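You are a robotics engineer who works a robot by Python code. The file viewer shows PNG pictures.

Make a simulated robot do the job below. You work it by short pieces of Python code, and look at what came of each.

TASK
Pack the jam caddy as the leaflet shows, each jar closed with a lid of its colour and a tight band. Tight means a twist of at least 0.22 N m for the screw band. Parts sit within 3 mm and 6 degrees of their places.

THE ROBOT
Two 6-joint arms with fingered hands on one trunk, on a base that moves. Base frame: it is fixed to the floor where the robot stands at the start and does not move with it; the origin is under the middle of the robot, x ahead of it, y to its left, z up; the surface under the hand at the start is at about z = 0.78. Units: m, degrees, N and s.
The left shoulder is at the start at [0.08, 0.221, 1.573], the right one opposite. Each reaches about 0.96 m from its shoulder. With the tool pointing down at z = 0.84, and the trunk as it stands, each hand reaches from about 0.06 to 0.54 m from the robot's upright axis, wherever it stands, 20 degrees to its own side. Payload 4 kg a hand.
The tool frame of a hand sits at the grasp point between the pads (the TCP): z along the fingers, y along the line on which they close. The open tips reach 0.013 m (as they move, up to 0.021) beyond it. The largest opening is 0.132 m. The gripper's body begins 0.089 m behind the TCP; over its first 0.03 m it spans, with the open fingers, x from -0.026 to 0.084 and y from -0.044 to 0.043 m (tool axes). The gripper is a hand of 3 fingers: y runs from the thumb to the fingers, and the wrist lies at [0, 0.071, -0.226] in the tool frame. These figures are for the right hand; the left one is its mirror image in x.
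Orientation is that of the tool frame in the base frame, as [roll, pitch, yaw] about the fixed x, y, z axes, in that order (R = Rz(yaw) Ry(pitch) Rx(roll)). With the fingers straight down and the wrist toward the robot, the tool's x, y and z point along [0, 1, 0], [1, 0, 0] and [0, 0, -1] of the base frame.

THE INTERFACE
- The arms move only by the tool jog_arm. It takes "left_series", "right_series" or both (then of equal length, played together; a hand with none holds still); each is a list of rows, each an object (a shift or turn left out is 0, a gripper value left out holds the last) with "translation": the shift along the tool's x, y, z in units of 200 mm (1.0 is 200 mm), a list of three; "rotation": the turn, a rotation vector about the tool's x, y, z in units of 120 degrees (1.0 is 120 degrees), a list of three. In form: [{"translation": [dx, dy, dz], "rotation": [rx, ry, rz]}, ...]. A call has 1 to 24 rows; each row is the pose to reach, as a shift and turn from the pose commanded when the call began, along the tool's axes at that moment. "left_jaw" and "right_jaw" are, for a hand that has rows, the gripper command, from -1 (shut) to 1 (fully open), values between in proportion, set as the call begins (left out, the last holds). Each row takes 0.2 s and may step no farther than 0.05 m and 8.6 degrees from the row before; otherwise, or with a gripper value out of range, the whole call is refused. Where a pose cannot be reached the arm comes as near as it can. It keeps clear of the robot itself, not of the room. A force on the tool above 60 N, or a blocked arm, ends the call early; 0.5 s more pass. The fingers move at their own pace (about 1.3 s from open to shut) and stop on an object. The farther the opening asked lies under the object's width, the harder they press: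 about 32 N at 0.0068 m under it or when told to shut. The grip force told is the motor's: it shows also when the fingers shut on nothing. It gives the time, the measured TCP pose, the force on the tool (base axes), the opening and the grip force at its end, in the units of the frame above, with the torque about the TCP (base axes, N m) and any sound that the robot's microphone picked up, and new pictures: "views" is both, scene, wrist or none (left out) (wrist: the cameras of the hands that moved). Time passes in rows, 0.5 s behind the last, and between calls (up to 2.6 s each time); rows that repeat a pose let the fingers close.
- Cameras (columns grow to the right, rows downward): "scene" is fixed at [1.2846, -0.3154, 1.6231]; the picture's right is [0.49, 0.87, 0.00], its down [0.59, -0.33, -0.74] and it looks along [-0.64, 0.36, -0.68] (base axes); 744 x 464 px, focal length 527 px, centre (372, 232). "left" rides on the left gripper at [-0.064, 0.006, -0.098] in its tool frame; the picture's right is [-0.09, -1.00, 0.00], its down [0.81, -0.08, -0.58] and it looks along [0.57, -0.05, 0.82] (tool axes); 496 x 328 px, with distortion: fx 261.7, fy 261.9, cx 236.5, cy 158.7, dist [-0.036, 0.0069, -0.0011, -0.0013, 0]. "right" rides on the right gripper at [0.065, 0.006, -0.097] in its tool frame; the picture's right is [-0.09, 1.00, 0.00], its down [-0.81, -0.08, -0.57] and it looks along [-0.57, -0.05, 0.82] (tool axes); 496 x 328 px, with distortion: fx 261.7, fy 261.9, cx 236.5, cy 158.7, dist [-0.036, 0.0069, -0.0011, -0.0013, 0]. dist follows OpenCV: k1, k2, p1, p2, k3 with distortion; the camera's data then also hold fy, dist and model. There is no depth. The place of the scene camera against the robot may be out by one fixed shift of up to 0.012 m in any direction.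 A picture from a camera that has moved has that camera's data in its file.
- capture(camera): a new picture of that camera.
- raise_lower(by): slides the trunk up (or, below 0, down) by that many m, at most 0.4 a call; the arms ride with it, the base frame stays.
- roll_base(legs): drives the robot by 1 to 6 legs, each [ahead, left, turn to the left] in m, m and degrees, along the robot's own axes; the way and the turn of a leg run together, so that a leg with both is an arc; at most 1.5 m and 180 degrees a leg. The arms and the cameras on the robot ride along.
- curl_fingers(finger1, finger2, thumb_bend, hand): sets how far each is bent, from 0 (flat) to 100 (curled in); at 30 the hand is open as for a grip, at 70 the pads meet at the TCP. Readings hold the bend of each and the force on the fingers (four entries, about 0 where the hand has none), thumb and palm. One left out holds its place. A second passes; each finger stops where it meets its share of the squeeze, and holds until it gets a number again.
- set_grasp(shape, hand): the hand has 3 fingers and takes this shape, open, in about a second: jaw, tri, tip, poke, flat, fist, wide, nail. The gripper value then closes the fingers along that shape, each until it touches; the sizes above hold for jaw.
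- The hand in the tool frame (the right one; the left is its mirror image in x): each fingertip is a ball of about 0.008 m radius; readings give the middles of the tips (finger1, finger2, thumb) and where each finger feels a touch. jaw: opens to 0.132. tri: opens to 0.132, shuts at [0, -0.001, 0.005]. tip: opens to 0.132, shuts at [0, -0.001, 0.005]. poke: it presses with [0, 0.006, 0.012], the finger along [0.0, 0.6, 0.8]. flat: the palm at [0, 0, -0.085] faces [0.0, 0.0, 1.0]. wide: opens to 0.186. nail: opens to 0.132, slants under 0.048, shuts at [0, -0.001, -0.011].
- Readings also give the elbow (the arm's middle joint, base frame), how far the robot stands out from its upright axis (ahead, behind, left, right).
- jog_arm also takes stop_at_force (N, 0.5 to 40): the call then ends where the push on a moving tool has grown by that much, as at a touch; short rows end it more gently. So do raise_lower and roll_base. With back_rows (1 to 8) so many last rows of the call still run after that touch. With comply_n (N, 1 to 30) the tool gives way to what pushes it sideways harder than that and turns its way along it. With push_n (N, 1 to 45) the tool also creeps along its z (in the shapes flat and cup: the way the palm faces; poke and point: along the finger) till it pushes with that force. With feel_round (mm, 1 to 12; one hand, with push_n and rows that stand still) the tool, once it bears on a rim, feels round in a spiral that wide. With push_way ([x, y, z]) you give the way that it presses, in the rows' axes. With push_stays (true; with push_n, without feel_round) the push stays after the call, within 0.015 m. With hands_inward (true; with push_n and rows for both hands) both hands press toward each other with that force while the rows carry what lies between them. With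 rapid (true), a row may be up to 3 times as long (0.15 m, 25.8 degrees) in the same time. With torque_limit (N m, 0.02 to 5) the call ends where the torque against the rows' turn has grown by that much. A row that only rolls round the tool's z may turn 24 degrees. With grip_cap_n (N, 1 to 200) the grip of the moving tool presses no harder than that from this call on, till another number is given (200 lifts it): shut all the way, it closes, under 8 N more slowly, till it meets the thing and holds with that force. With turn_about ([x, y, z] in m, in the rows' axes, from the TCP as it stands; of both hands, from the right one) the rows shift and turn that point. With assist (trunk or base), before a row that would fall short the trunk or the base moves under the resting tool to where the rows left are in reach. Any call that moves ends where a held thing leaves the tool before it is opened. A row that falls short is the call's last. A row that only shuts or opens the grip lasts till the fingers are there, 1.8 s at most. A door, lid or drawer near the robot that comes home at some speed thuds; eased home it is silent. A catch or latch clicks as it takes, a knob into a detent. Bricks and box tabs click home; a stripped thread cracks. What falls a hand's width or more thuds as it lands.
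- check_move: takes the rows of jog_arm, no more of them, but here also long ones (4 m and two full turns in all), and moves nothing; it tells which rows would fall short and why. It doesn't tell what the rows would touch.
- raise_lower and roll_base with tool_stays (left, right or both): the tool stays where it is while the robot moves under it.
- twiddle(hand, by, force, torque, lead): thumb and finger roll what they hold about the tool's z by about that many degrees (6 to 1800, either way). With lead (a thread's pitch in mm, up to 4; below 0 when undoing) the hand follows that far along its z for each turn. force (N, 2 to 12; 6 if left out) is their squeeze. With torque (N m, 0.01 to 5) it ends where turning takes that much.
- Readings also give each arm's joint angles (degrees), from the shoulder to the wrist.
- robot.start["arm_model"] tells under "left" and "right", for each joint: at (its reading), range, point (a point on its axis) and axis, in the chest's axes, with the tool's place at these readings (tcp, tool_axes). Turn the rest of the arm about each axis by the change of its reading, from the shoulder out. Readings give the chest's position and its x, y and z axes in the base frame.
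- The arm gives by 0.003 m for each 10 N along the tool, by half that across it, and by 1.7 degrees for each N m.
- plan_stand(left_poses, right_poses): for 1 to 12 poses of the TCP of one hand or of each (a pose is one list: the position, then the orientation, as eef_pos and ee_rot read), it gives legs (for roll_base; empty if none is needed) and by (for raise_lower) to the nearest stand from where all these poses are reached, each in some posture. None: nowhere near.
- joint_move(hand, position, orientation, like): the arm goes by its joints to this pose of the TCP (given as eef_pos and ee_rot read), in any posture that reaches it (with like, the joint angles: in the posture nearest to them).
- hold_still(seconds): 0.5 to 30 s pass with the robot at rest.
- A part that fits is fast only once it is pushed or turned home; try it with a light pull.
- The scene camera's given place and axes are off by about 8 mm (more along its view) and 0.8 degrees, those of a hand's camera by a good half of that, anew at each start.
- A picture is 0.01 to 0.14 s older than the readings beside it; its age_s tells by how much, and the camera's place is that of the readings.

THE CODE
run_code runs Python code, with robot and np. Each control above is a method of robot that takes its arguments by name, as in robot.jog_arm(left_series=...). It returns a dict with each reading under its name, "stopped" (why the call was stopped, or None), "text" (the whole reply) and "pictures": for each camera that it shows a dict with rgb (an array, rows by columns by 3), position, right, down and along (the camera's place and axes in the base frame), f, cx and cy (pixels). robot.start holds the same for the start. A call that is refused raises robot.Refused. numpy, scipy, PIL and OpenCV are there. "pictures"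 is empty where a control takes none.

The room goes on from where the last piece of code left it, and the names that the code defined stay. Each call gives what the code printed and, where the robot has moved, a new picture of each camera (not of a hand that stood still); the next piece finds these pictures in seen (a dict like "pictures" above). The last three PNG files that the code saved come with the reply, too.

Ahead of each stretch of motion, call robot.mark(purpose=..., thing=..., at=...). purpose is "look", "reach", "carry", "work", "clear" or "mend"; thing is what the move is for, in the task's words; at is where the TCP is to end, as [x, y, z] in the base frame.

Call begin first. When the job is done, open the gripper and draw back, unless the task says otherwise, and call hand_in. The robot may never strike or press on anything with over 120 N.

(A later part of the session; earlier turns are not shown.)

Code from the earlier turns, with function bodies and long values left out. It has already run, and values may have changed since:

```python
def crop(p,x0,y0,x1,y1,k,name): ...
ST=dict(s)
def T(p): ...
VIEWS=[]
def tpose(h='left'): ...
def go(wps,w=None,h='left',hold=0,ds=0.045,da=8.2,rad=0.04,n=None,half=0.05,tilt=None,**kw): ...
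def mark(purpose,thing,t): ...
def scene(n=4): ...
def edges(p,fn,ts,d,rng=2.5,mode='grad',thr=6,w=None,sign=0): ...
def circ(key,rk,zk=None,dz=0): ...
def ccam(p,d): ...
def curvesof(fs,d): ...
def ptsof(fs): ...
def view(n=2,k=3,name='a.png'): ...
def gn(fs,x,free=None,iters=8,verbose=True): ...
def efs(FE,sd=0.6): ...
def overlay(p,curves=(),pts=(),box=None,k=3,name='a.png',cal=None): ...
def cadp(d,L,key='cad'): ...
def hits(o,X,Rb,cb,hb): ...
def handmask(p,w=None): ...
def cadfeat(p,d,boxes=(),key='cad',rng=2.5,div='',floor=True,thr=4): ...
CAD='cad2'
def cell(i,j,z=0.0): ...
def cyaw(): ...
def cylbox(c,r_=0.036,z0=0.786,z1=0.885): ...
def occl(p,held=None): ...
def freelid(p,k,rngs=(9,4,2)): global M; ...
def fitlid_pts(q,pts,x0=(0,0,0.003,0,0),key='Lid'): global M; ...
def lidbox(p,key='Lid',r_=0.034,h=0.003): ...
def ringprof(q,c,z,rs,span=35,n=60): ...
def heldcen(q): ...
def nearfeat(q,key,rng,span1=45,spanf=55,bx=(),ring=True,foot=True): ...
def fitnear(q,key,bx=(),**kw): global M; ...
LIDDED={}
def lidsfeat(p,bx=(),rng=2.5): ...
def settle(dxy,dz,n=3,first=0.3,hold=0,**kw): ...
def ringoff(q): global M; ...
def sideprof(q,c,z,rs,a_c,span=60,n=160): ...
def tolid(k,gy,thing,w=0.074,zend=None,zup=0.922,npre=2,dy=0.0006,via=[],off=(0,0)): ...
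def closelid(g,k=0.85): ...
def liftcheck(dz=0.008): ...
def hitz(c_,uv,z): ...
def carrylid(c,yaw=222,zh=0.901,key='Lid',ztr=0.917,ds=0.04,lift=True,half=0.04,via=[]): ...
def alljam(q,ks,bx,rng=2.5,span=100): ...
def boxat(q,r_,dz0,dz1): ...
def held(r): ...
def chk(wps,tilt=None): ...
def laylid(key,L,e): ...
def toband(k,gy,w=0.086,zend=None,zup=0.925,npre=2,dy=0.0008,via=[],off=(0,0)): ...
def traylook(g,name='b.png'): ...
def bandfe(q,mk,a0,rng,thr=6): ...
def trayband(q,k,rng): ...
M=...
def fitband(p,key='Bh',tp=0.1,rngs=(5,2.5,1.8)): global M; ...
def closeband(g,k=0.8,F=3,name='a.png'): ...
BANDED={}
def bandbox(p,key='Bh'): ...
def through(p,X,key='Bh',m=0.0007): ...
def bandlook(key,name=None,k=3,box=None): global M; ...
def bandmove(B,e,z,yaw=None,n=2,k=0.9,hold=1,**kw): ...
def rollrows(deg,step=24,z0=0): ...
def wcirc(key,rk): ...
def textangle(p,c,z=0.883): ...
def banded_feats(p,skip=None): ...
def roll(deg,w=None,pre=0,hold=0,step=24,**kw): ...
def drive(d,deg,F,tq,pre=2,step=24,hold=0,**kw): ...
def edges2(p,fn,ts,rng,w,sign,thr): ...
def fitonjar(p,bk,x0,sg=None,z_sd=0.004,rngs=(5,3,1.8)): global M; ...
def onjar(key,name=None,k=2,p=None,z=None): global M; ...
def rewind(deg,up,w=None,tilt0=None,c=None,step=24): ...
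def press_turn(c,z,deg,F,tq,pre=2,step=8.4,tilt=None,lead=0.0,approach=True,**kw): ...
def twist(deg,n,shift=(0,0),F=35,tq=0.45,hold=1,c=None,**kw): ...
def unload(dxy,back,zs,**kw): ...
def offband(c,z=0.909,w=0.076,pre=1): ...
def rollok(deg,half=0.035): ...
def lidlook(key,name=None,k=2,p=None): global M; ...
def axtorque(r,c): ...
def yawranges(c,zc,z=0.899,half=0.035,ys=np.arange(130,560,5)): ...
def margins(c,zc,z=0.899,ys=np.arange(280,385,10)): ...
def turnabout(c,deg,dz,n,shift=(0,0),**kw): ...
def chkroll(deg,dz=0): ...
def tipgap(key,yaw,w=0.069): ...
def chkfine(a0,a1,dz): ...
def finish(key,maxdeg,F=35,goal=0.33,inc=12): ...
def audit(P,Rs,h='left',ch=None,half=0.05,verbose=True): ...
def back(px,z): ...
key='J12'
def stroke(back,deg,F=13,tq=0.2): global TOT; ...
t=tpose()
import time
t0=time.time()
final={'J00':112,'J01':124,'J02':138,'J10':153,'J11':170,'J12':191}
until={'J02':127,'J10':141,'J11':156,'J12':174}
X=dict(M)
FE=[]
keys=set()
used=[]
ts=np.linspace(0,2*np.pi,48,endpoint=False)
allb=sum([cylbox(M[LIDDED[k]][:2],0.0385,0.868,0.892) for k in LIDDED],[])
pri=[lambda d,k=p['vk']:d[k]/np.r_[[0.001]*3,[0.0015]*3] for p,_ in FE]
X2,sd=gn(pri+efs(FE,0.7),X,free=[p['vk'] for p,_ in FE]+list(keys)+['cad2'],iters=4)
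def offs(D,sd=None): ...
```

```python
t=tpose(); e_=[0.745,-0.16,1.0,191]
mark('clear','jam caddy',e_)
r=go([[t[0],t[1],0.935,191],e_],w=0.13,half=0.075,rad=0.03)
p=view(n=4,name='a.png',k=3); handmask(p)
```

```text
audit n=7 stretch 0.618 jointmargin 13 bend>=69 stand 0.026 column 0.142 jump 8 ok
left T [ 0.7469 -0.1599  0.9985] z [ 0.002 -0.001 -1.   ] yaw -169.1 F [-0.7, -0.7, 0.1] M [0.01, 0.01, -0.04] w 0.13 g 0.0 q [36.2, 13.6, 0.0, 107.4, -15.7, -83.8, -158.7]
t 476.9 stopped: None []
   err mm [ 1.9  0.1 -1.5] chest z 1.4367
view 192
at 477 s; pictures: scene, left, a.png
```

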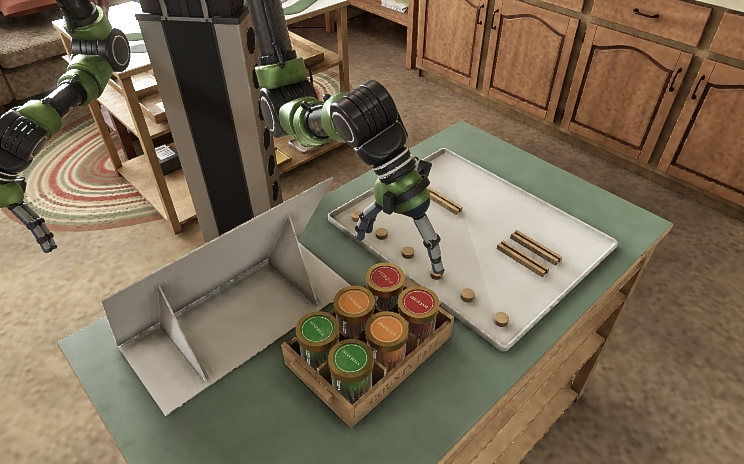

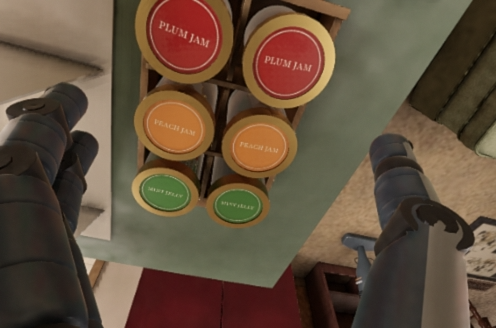

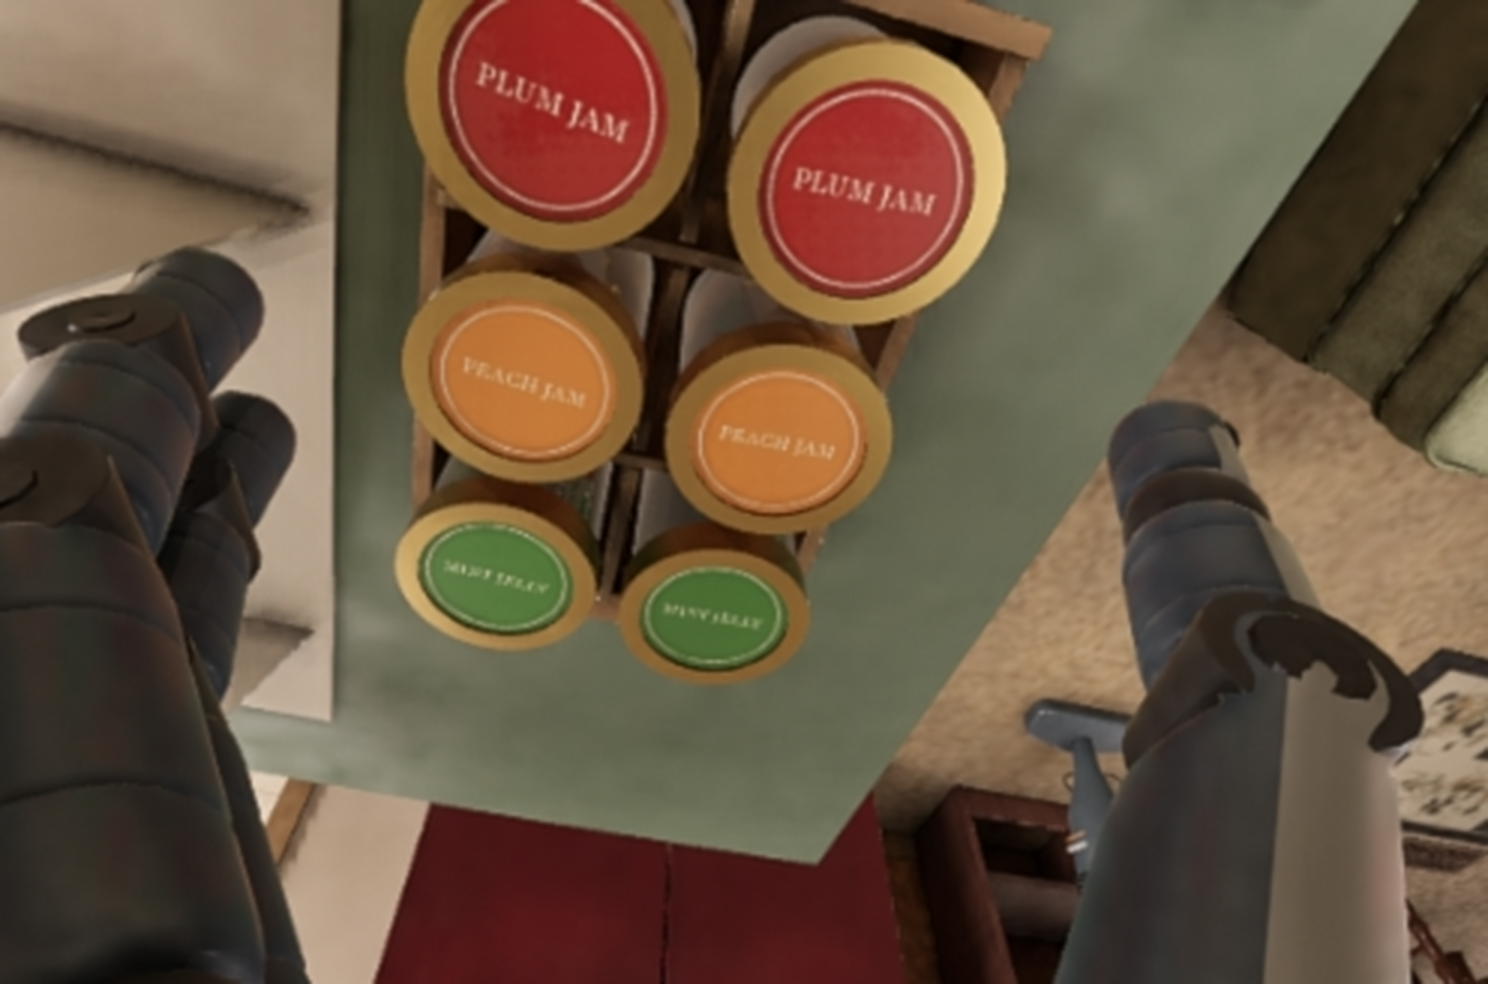

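```python
M.update({k:X2[k] for k in X2 if k in M and k.startswith(('Lj','cad2','vk'))})
allb=sum([cylbox(M[LIDDED[k]][:2],0.0375,0.868,0.886) for k in LIDDED],[])
X=dict(X2); X[p['vk']]=np.zeros(6)
for rng in (4,2):
    fs=cadfeat(p,X,occl(p,allb),key=CAD,div='L12',rng=rng,floor=False); fl=[]
    for k in LIDDED:
        fn=circ(LIDDED[k],'rlw','zlj'); fl.append((fn,edges(p,fn,ts,X,rng,'ridge',8,w=[0,0,1])))
    X,sd=gn([lambda d,k=p['vk']:d[k]/np.r_[[0.001]*3,[0.0015]*3]]+efs([(p,fs+fl)],0.7),X,free=[p['vk']])
print(X[p['vk']]*1000,[len(e[0]) for f,e in fs],[len(e[0]) for f,e in fl])
X3,sd=gn([lambda d,k=p['vk']:d[k]/np.r_[[0.001]*3,[0.0015]*3]]+efs([(p,fs+fl)],0.5),X,free=[p['vk']]+list(LIDDED.values())); print('this picture alone'); offs(X3,sd)
# bands: height from the far inner edge and far outer edge
Y=dict(X); fb=[]; o=T(ccam(p,dict(Y))['position'])
for k in sorted(LIDDED):
    bk='B'+k[1:]; Y[bk]=np.r_[Y[LIDDED[k]],0.8845,0,0]; d=o[:2]-Y[bk][:2]; a0=np.arctan2(d[1],d[0]); x0=Y[bk].copy()
    for rng in (2.5,1.5):
        f1=wcirc(bk,'rbi2'); f2=wcirc(bk,'rbo')
        f=[(f2,edges(p,f2,a0+np.radians(np.linspace(100,260,40)),Y,rng,'grad',6)),(f1,edges(p,f1,a0+np.radians(np.linspace(-80,80,30)),Y,min(rng,1.5),'grad',5,w=[0,1,0]))]
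        Y,s_=gn([lambda d,bk=bk,x0=x0:(d[bk]-x0)/[0.0005,0.0005,0.004,0.02,0.02]]+efs([(p,f)],0.3),Y,free=[bk],verbose=False)
    fb+=f; print(k,'band z %.4f'%Y[bk][2],'tilt',np.degrees(Y[bk][3:]).round(1),'band-lid',((Y[bk][:2]-Y[LIDDED[k]])*1000).round(1))
dv=[]
for s in (1,-1):
    for dd in (-0.002,0.002): dv.append(cadp(Y,[[-0.08,s*0.0413+dd,0.8483],[0.08,s*0.0413+dd,0.8483]],CAD))
for dd in (-0.002,0.002): dv.append(cadp(Y,[[dd,-0.12,0.8483],[dd,0,0.8483],[dd,0.12,0.8483]],CAD))
overlay(p,curvesof(fs+fl+fb,Y)+dv,ptsof(fs+fl),box=(120,0,370,240),k=5,name='a.png',cal=Y); print(M['th'])
```

```text
rms 0.43 n 303 it 3
rms 0.27 n 315 it 1
[-1.0721 -0.5609  0.139  -0.3178  0.3092  0.5362] [7, 3, 8, 3, 10] [48, 48, 48, 47, 39, 48]
rms 0.33 n 315 it 2
this picture alone
J00 [-0.96  0.48] |1.1| [0.2  0.24]
J01 [0.98 1.54] |1.8| [0.18 0.26]
J02 [-0.43 -0.56] |0.7| [0.23 0.33]
J10 [ 0.12 -0.96] |1.0| [0.2  0.18]
J11 [ 0.65 -0.18] |0.7| [0.2  0.23]
J12 [-0.38  0.08] |0.4| [0.24 0.3 ]
J00 band z 0.8819 tilt [-4.3 -1.7] band-lid [-1.7 -1.5]
J01 band z 0.8841 tilt [-1.7 -1.8] band-lid [-1.3 -0.7]
J02 band z 0.8837 tilt [-1.4 -0.4] band-lid [-0.6 -0.9]
J10 band z 0.8842 tilt [-0.2 -0.2] band-lid [ 0.1 -0.2]
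J11 band z 0.8840 tilt [-1.6 -2.1] band-lid [-0.4 -1.3]
J12 band z 0.8843 tilt [-0.8 -0.4] band-lid [-0.1 -0.6]
[0.0025]
at 477 s; pictures: a.png
```

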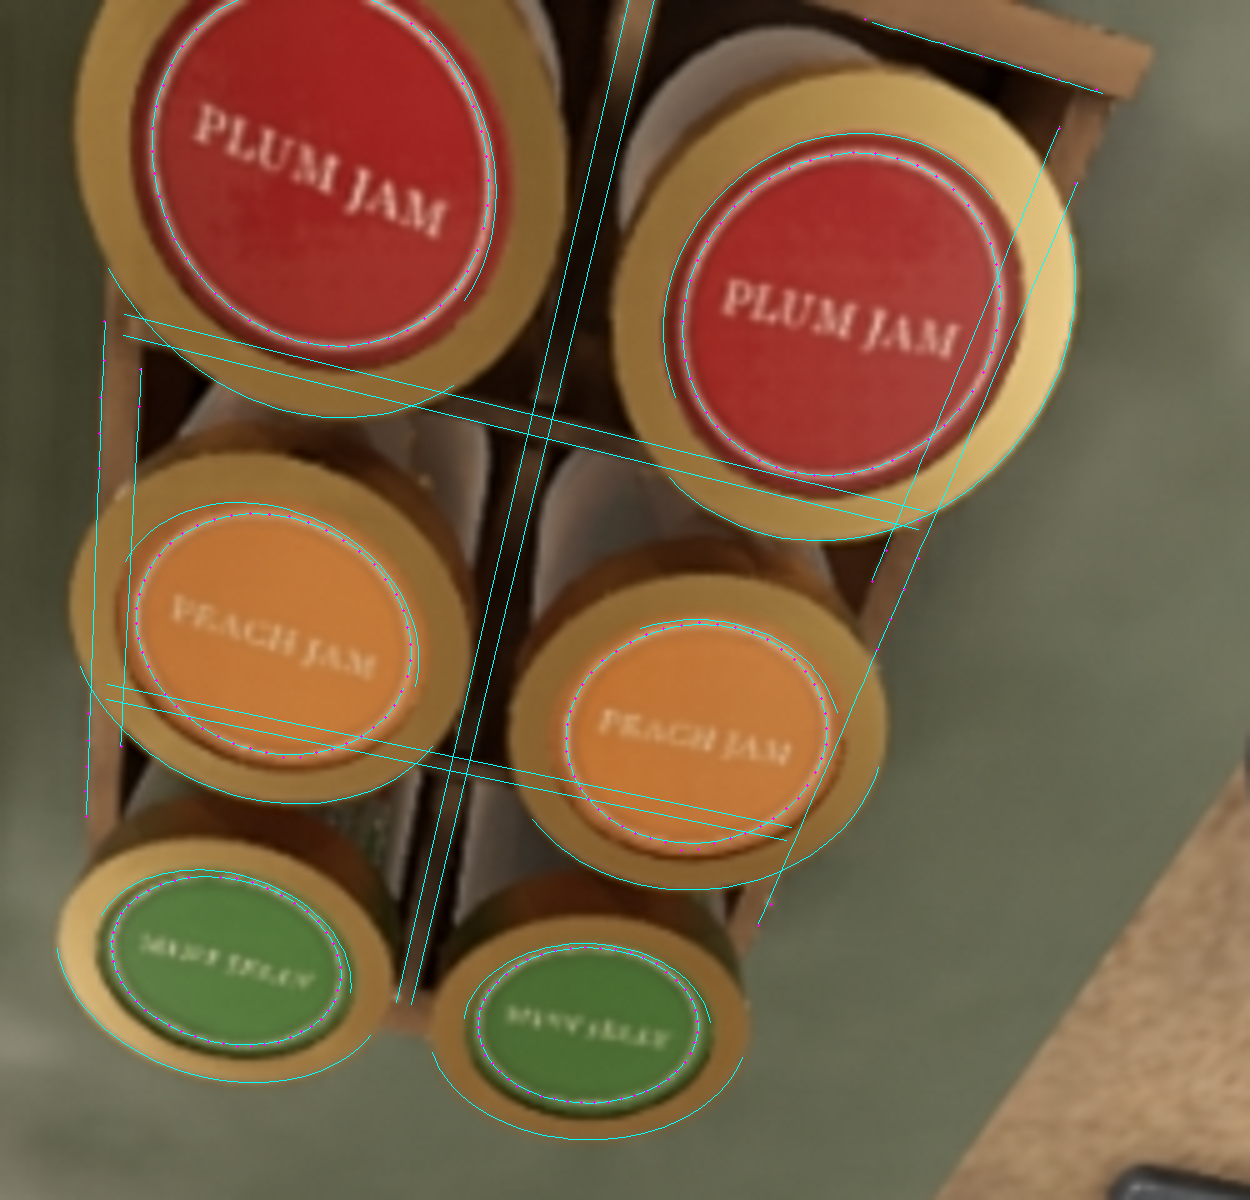

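```python
Y=dict(X2); Y[p['vk']]=X[p['vk']]; res={}
views=[(q,i) for i,q in enumerate(VIEWS) if any(q is a for a,_ in FE)]+[(p,192)]
for k in sorted(LIDDED):
    bk='B'+k[1:]; Y[bk]=np.r_[Y[LIDDED[k]],0.8843,0,0]; x0=Y[bk].copy(); f2=wcirc(bk,'rbo'); F2=[]
    for q,i in views:
        if i<final[k]: continue
        o3=ccam(q,dict(Y))['position']; d=T(o3)[:2]-x0[:2]; a0=np.arctan2(d[1],d[0]); tt_=a0+np.radians(np.linspace(115,245,28)); tp=T(q['tp']); ok=np.ones(28,bool)
        if np.linalg.norm(tp[:2]-x0[:2])>0.02 and i<192:
            for B_ in cylbox(tp[:2],0.041,0.868,max(0.892,tp[2]+0.001)): ok&=~hits(o3,f2(Y,tt_),*B_)
        if ok.sum()>8:
            e=edges(q,f2,tt_[ok],Y,2,'grad',8)
            if len(e[0])>8: F2.append((q,[(f2,e)]))
    Y,s_=gn([lambda d,bk=bk,x0=x0:(d[bk]-x0)/[0.002,0.002,0.004,0.003,0.003]]+efs(F2,0.5),Y,free=[bk],verbose=False)
    c=cell(int(k[1]),int(k[2]))[:2]
    print(k,len(F2),'views: band z %.4f'%Y[bk][2],'tilt',np.degrees(Y[bk][3:]).round(1),'band-lid',((Y[bk][:2]-Y[LIDDED[k]])*1000).round(1),'band off cell',((Y[bk][:2]-c)*1000).round(1),'sd',(s_[bk][:3]*1000).round(2))
s=scene(6); crop(s,262,245,472,440,5,'s.png')
```

```text
J00 12 views: band z 0.8845 tilt [0.1 0. ] band-lid [ 0.2 -0.1] band off cell [-0.8  0.5] sd [0.09 0.08 0.04]
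J01 12 views: band z 0.8845 tilt [-0. -0.] band-lid [-0.4  0.4] band off cell [0.5 2.1] sd [0.09 0.08 0.03]
J02 4 views: band z 0.8846 tilt [-0.   0.1] band-lid [0.2 0.5] band off cell [-0.3  0.2] sd [0.15 0.18 0.14]
J10 11 views: band z 0.8844 tilt [-0.   0.1] band-lid [ 0.1 -0.1] band off cell [ 0.1 -0.9] sd [0.09 0.09 0.08]
J11 7 views: band z 0.8845 tilt [0. 0.] band-lid [0.1 0. ] band off cell [0.7 0. ] sd [0.11 0.11 0.07]
J12 2 views: band z 0.8841 tilt [0. 0.] band-lid [ 0.4 -0.8] band off cell [ 0.1 -0.6] sd [0.23 0.57 0.59]
at 477 s; pictures: s.png
```

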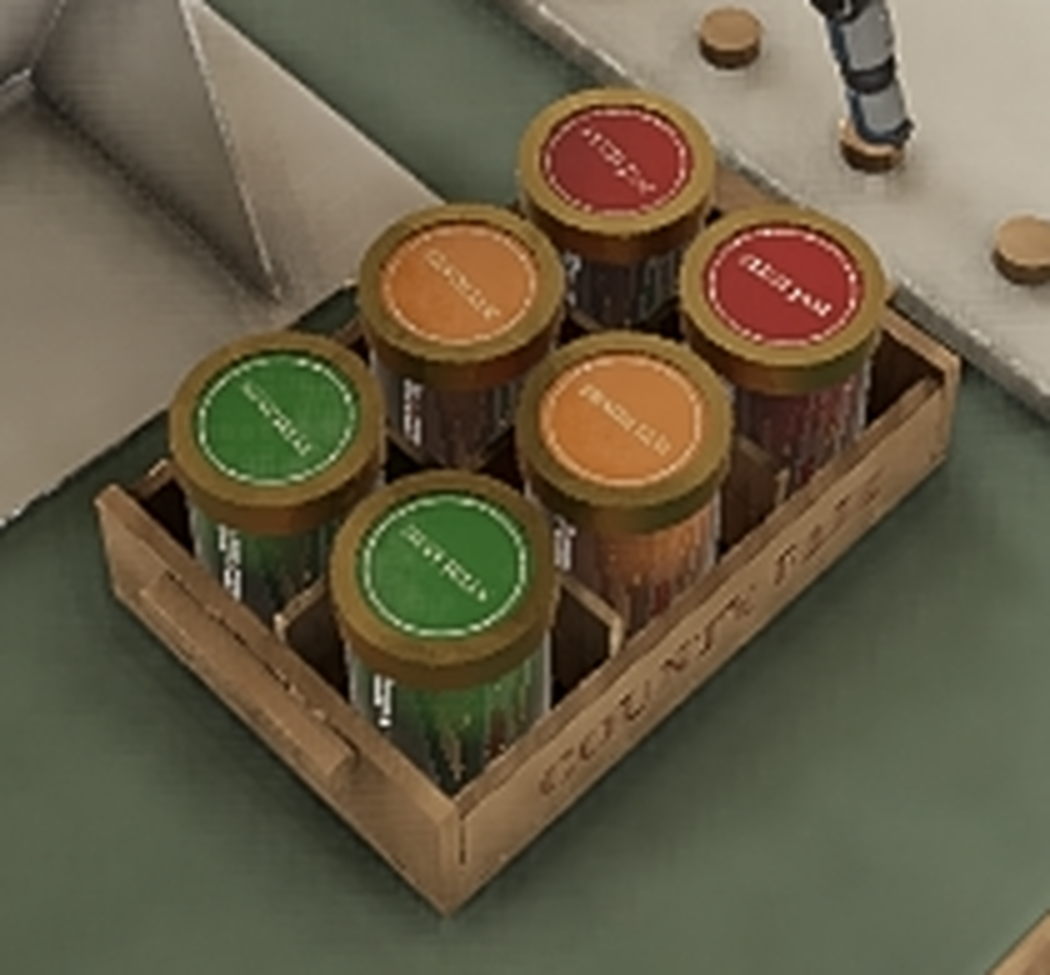

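```python
FEa=FE+[(p,fs+fl)]; Xa=dict(X2); Xa[p['vk']]=X[p['vk']]
pri=[lambda d,k=q['vk']:d[k]/np.r_[[0.001]*3,[0.0015]*3] for q,_ in FEa]
for extra in ([],['ze','zs'],['ze','zs','cA','cB','ws','we']):
    Xb,sd=gn(pri+[lambda d,k=k:(d[k]-M[k])/0.002 for k in extra]+efs(FEa,0.5),Xa,free=[q['vk'] for q,_ in FEa]+list(keys)+['cad2']+extra,iters=4,verbose=False)
    c=T(cadp(Xb,[-0.0414,0,0],CAD)[0])[:2]; d=(Xb['Lj01']-c)*1000+[-0.4,0.4]
    print(extra,'J01 axis off cell',d.round(2),'|%.2f|'%np.linalg.norm(d),{k:round(float(Xb[k][0]-M[k][0])*1000,2) for k in extra})
```

```text
[] J01 axis off cell [0.53 2.09] |2.16| {}
['ze', 'zs'] J01 axis off cell [0.58 1.97] |2.05| {'ze': 1.23, 'zs': 0.95}
['ze', 'zs', 'cA', 'cB', 'ws', 'we'] J01 axis off cell [0.47 2.28] |2.33| {'ze': -0.69, 'zs': 0.0, 'cA': 0.06, 'cB': 0.46, 'ws': 0.27, 'we': 0.17}
at 477 s; pictures: none, as the robot has not moved
```

```python
e_=[0.68,0.03,1.03,205]
mark('clear','jam caddy',e_)
r=go([e_],half=0.075)
print(ST['left_width'],ST['right_width'],ST['right_force'])
s=scene(6); crop(s,40,110,700,464,2,'s.png')
```

```text
audit n=7 stretch 0.487 jointmargin 3 bend>=84 stand 0.066 column 0.131 jump 5 ok
left T [0.6787 0.0301 1.0296] z [ 0.001 -0.005 -1.   ] yaw -155.0 F [-0.1, 0.5, 0.4] M [-0.01, -0.01, 0.02] w 0.13 g 0.0 q [60.8, 6.5, 0.0, 122.8, -8.9, -90.2, -168.7]
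t 478.8 stopped: None []
   err mm [-1.3  0.1 -0.4] chest z 1.4371
0.13 0.1321 [0.5, -0.7, -0.4]
at 479 s; pictures: scene, left, s.png
```

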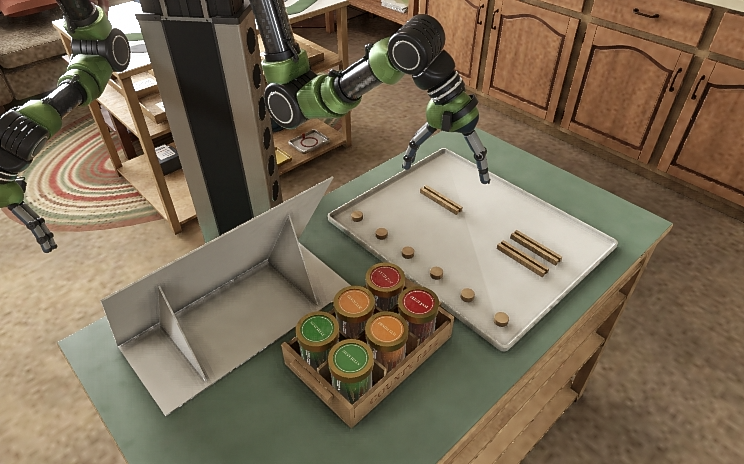

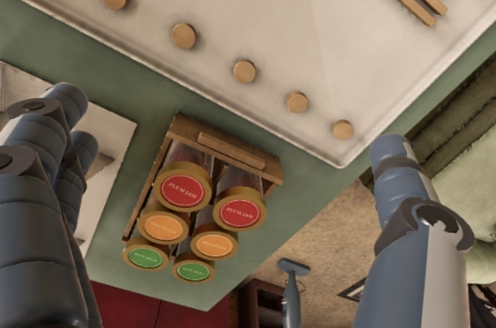

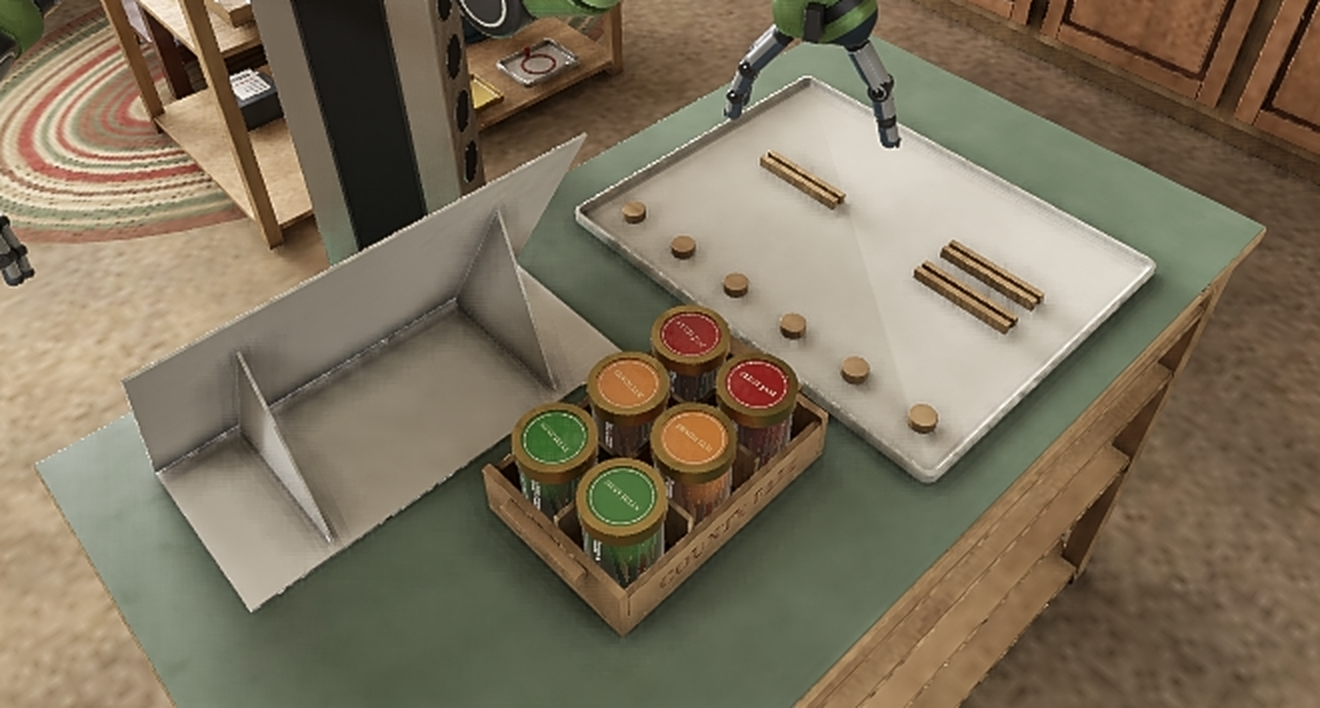

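Request:
hand_in()

```text
Handed in.
```

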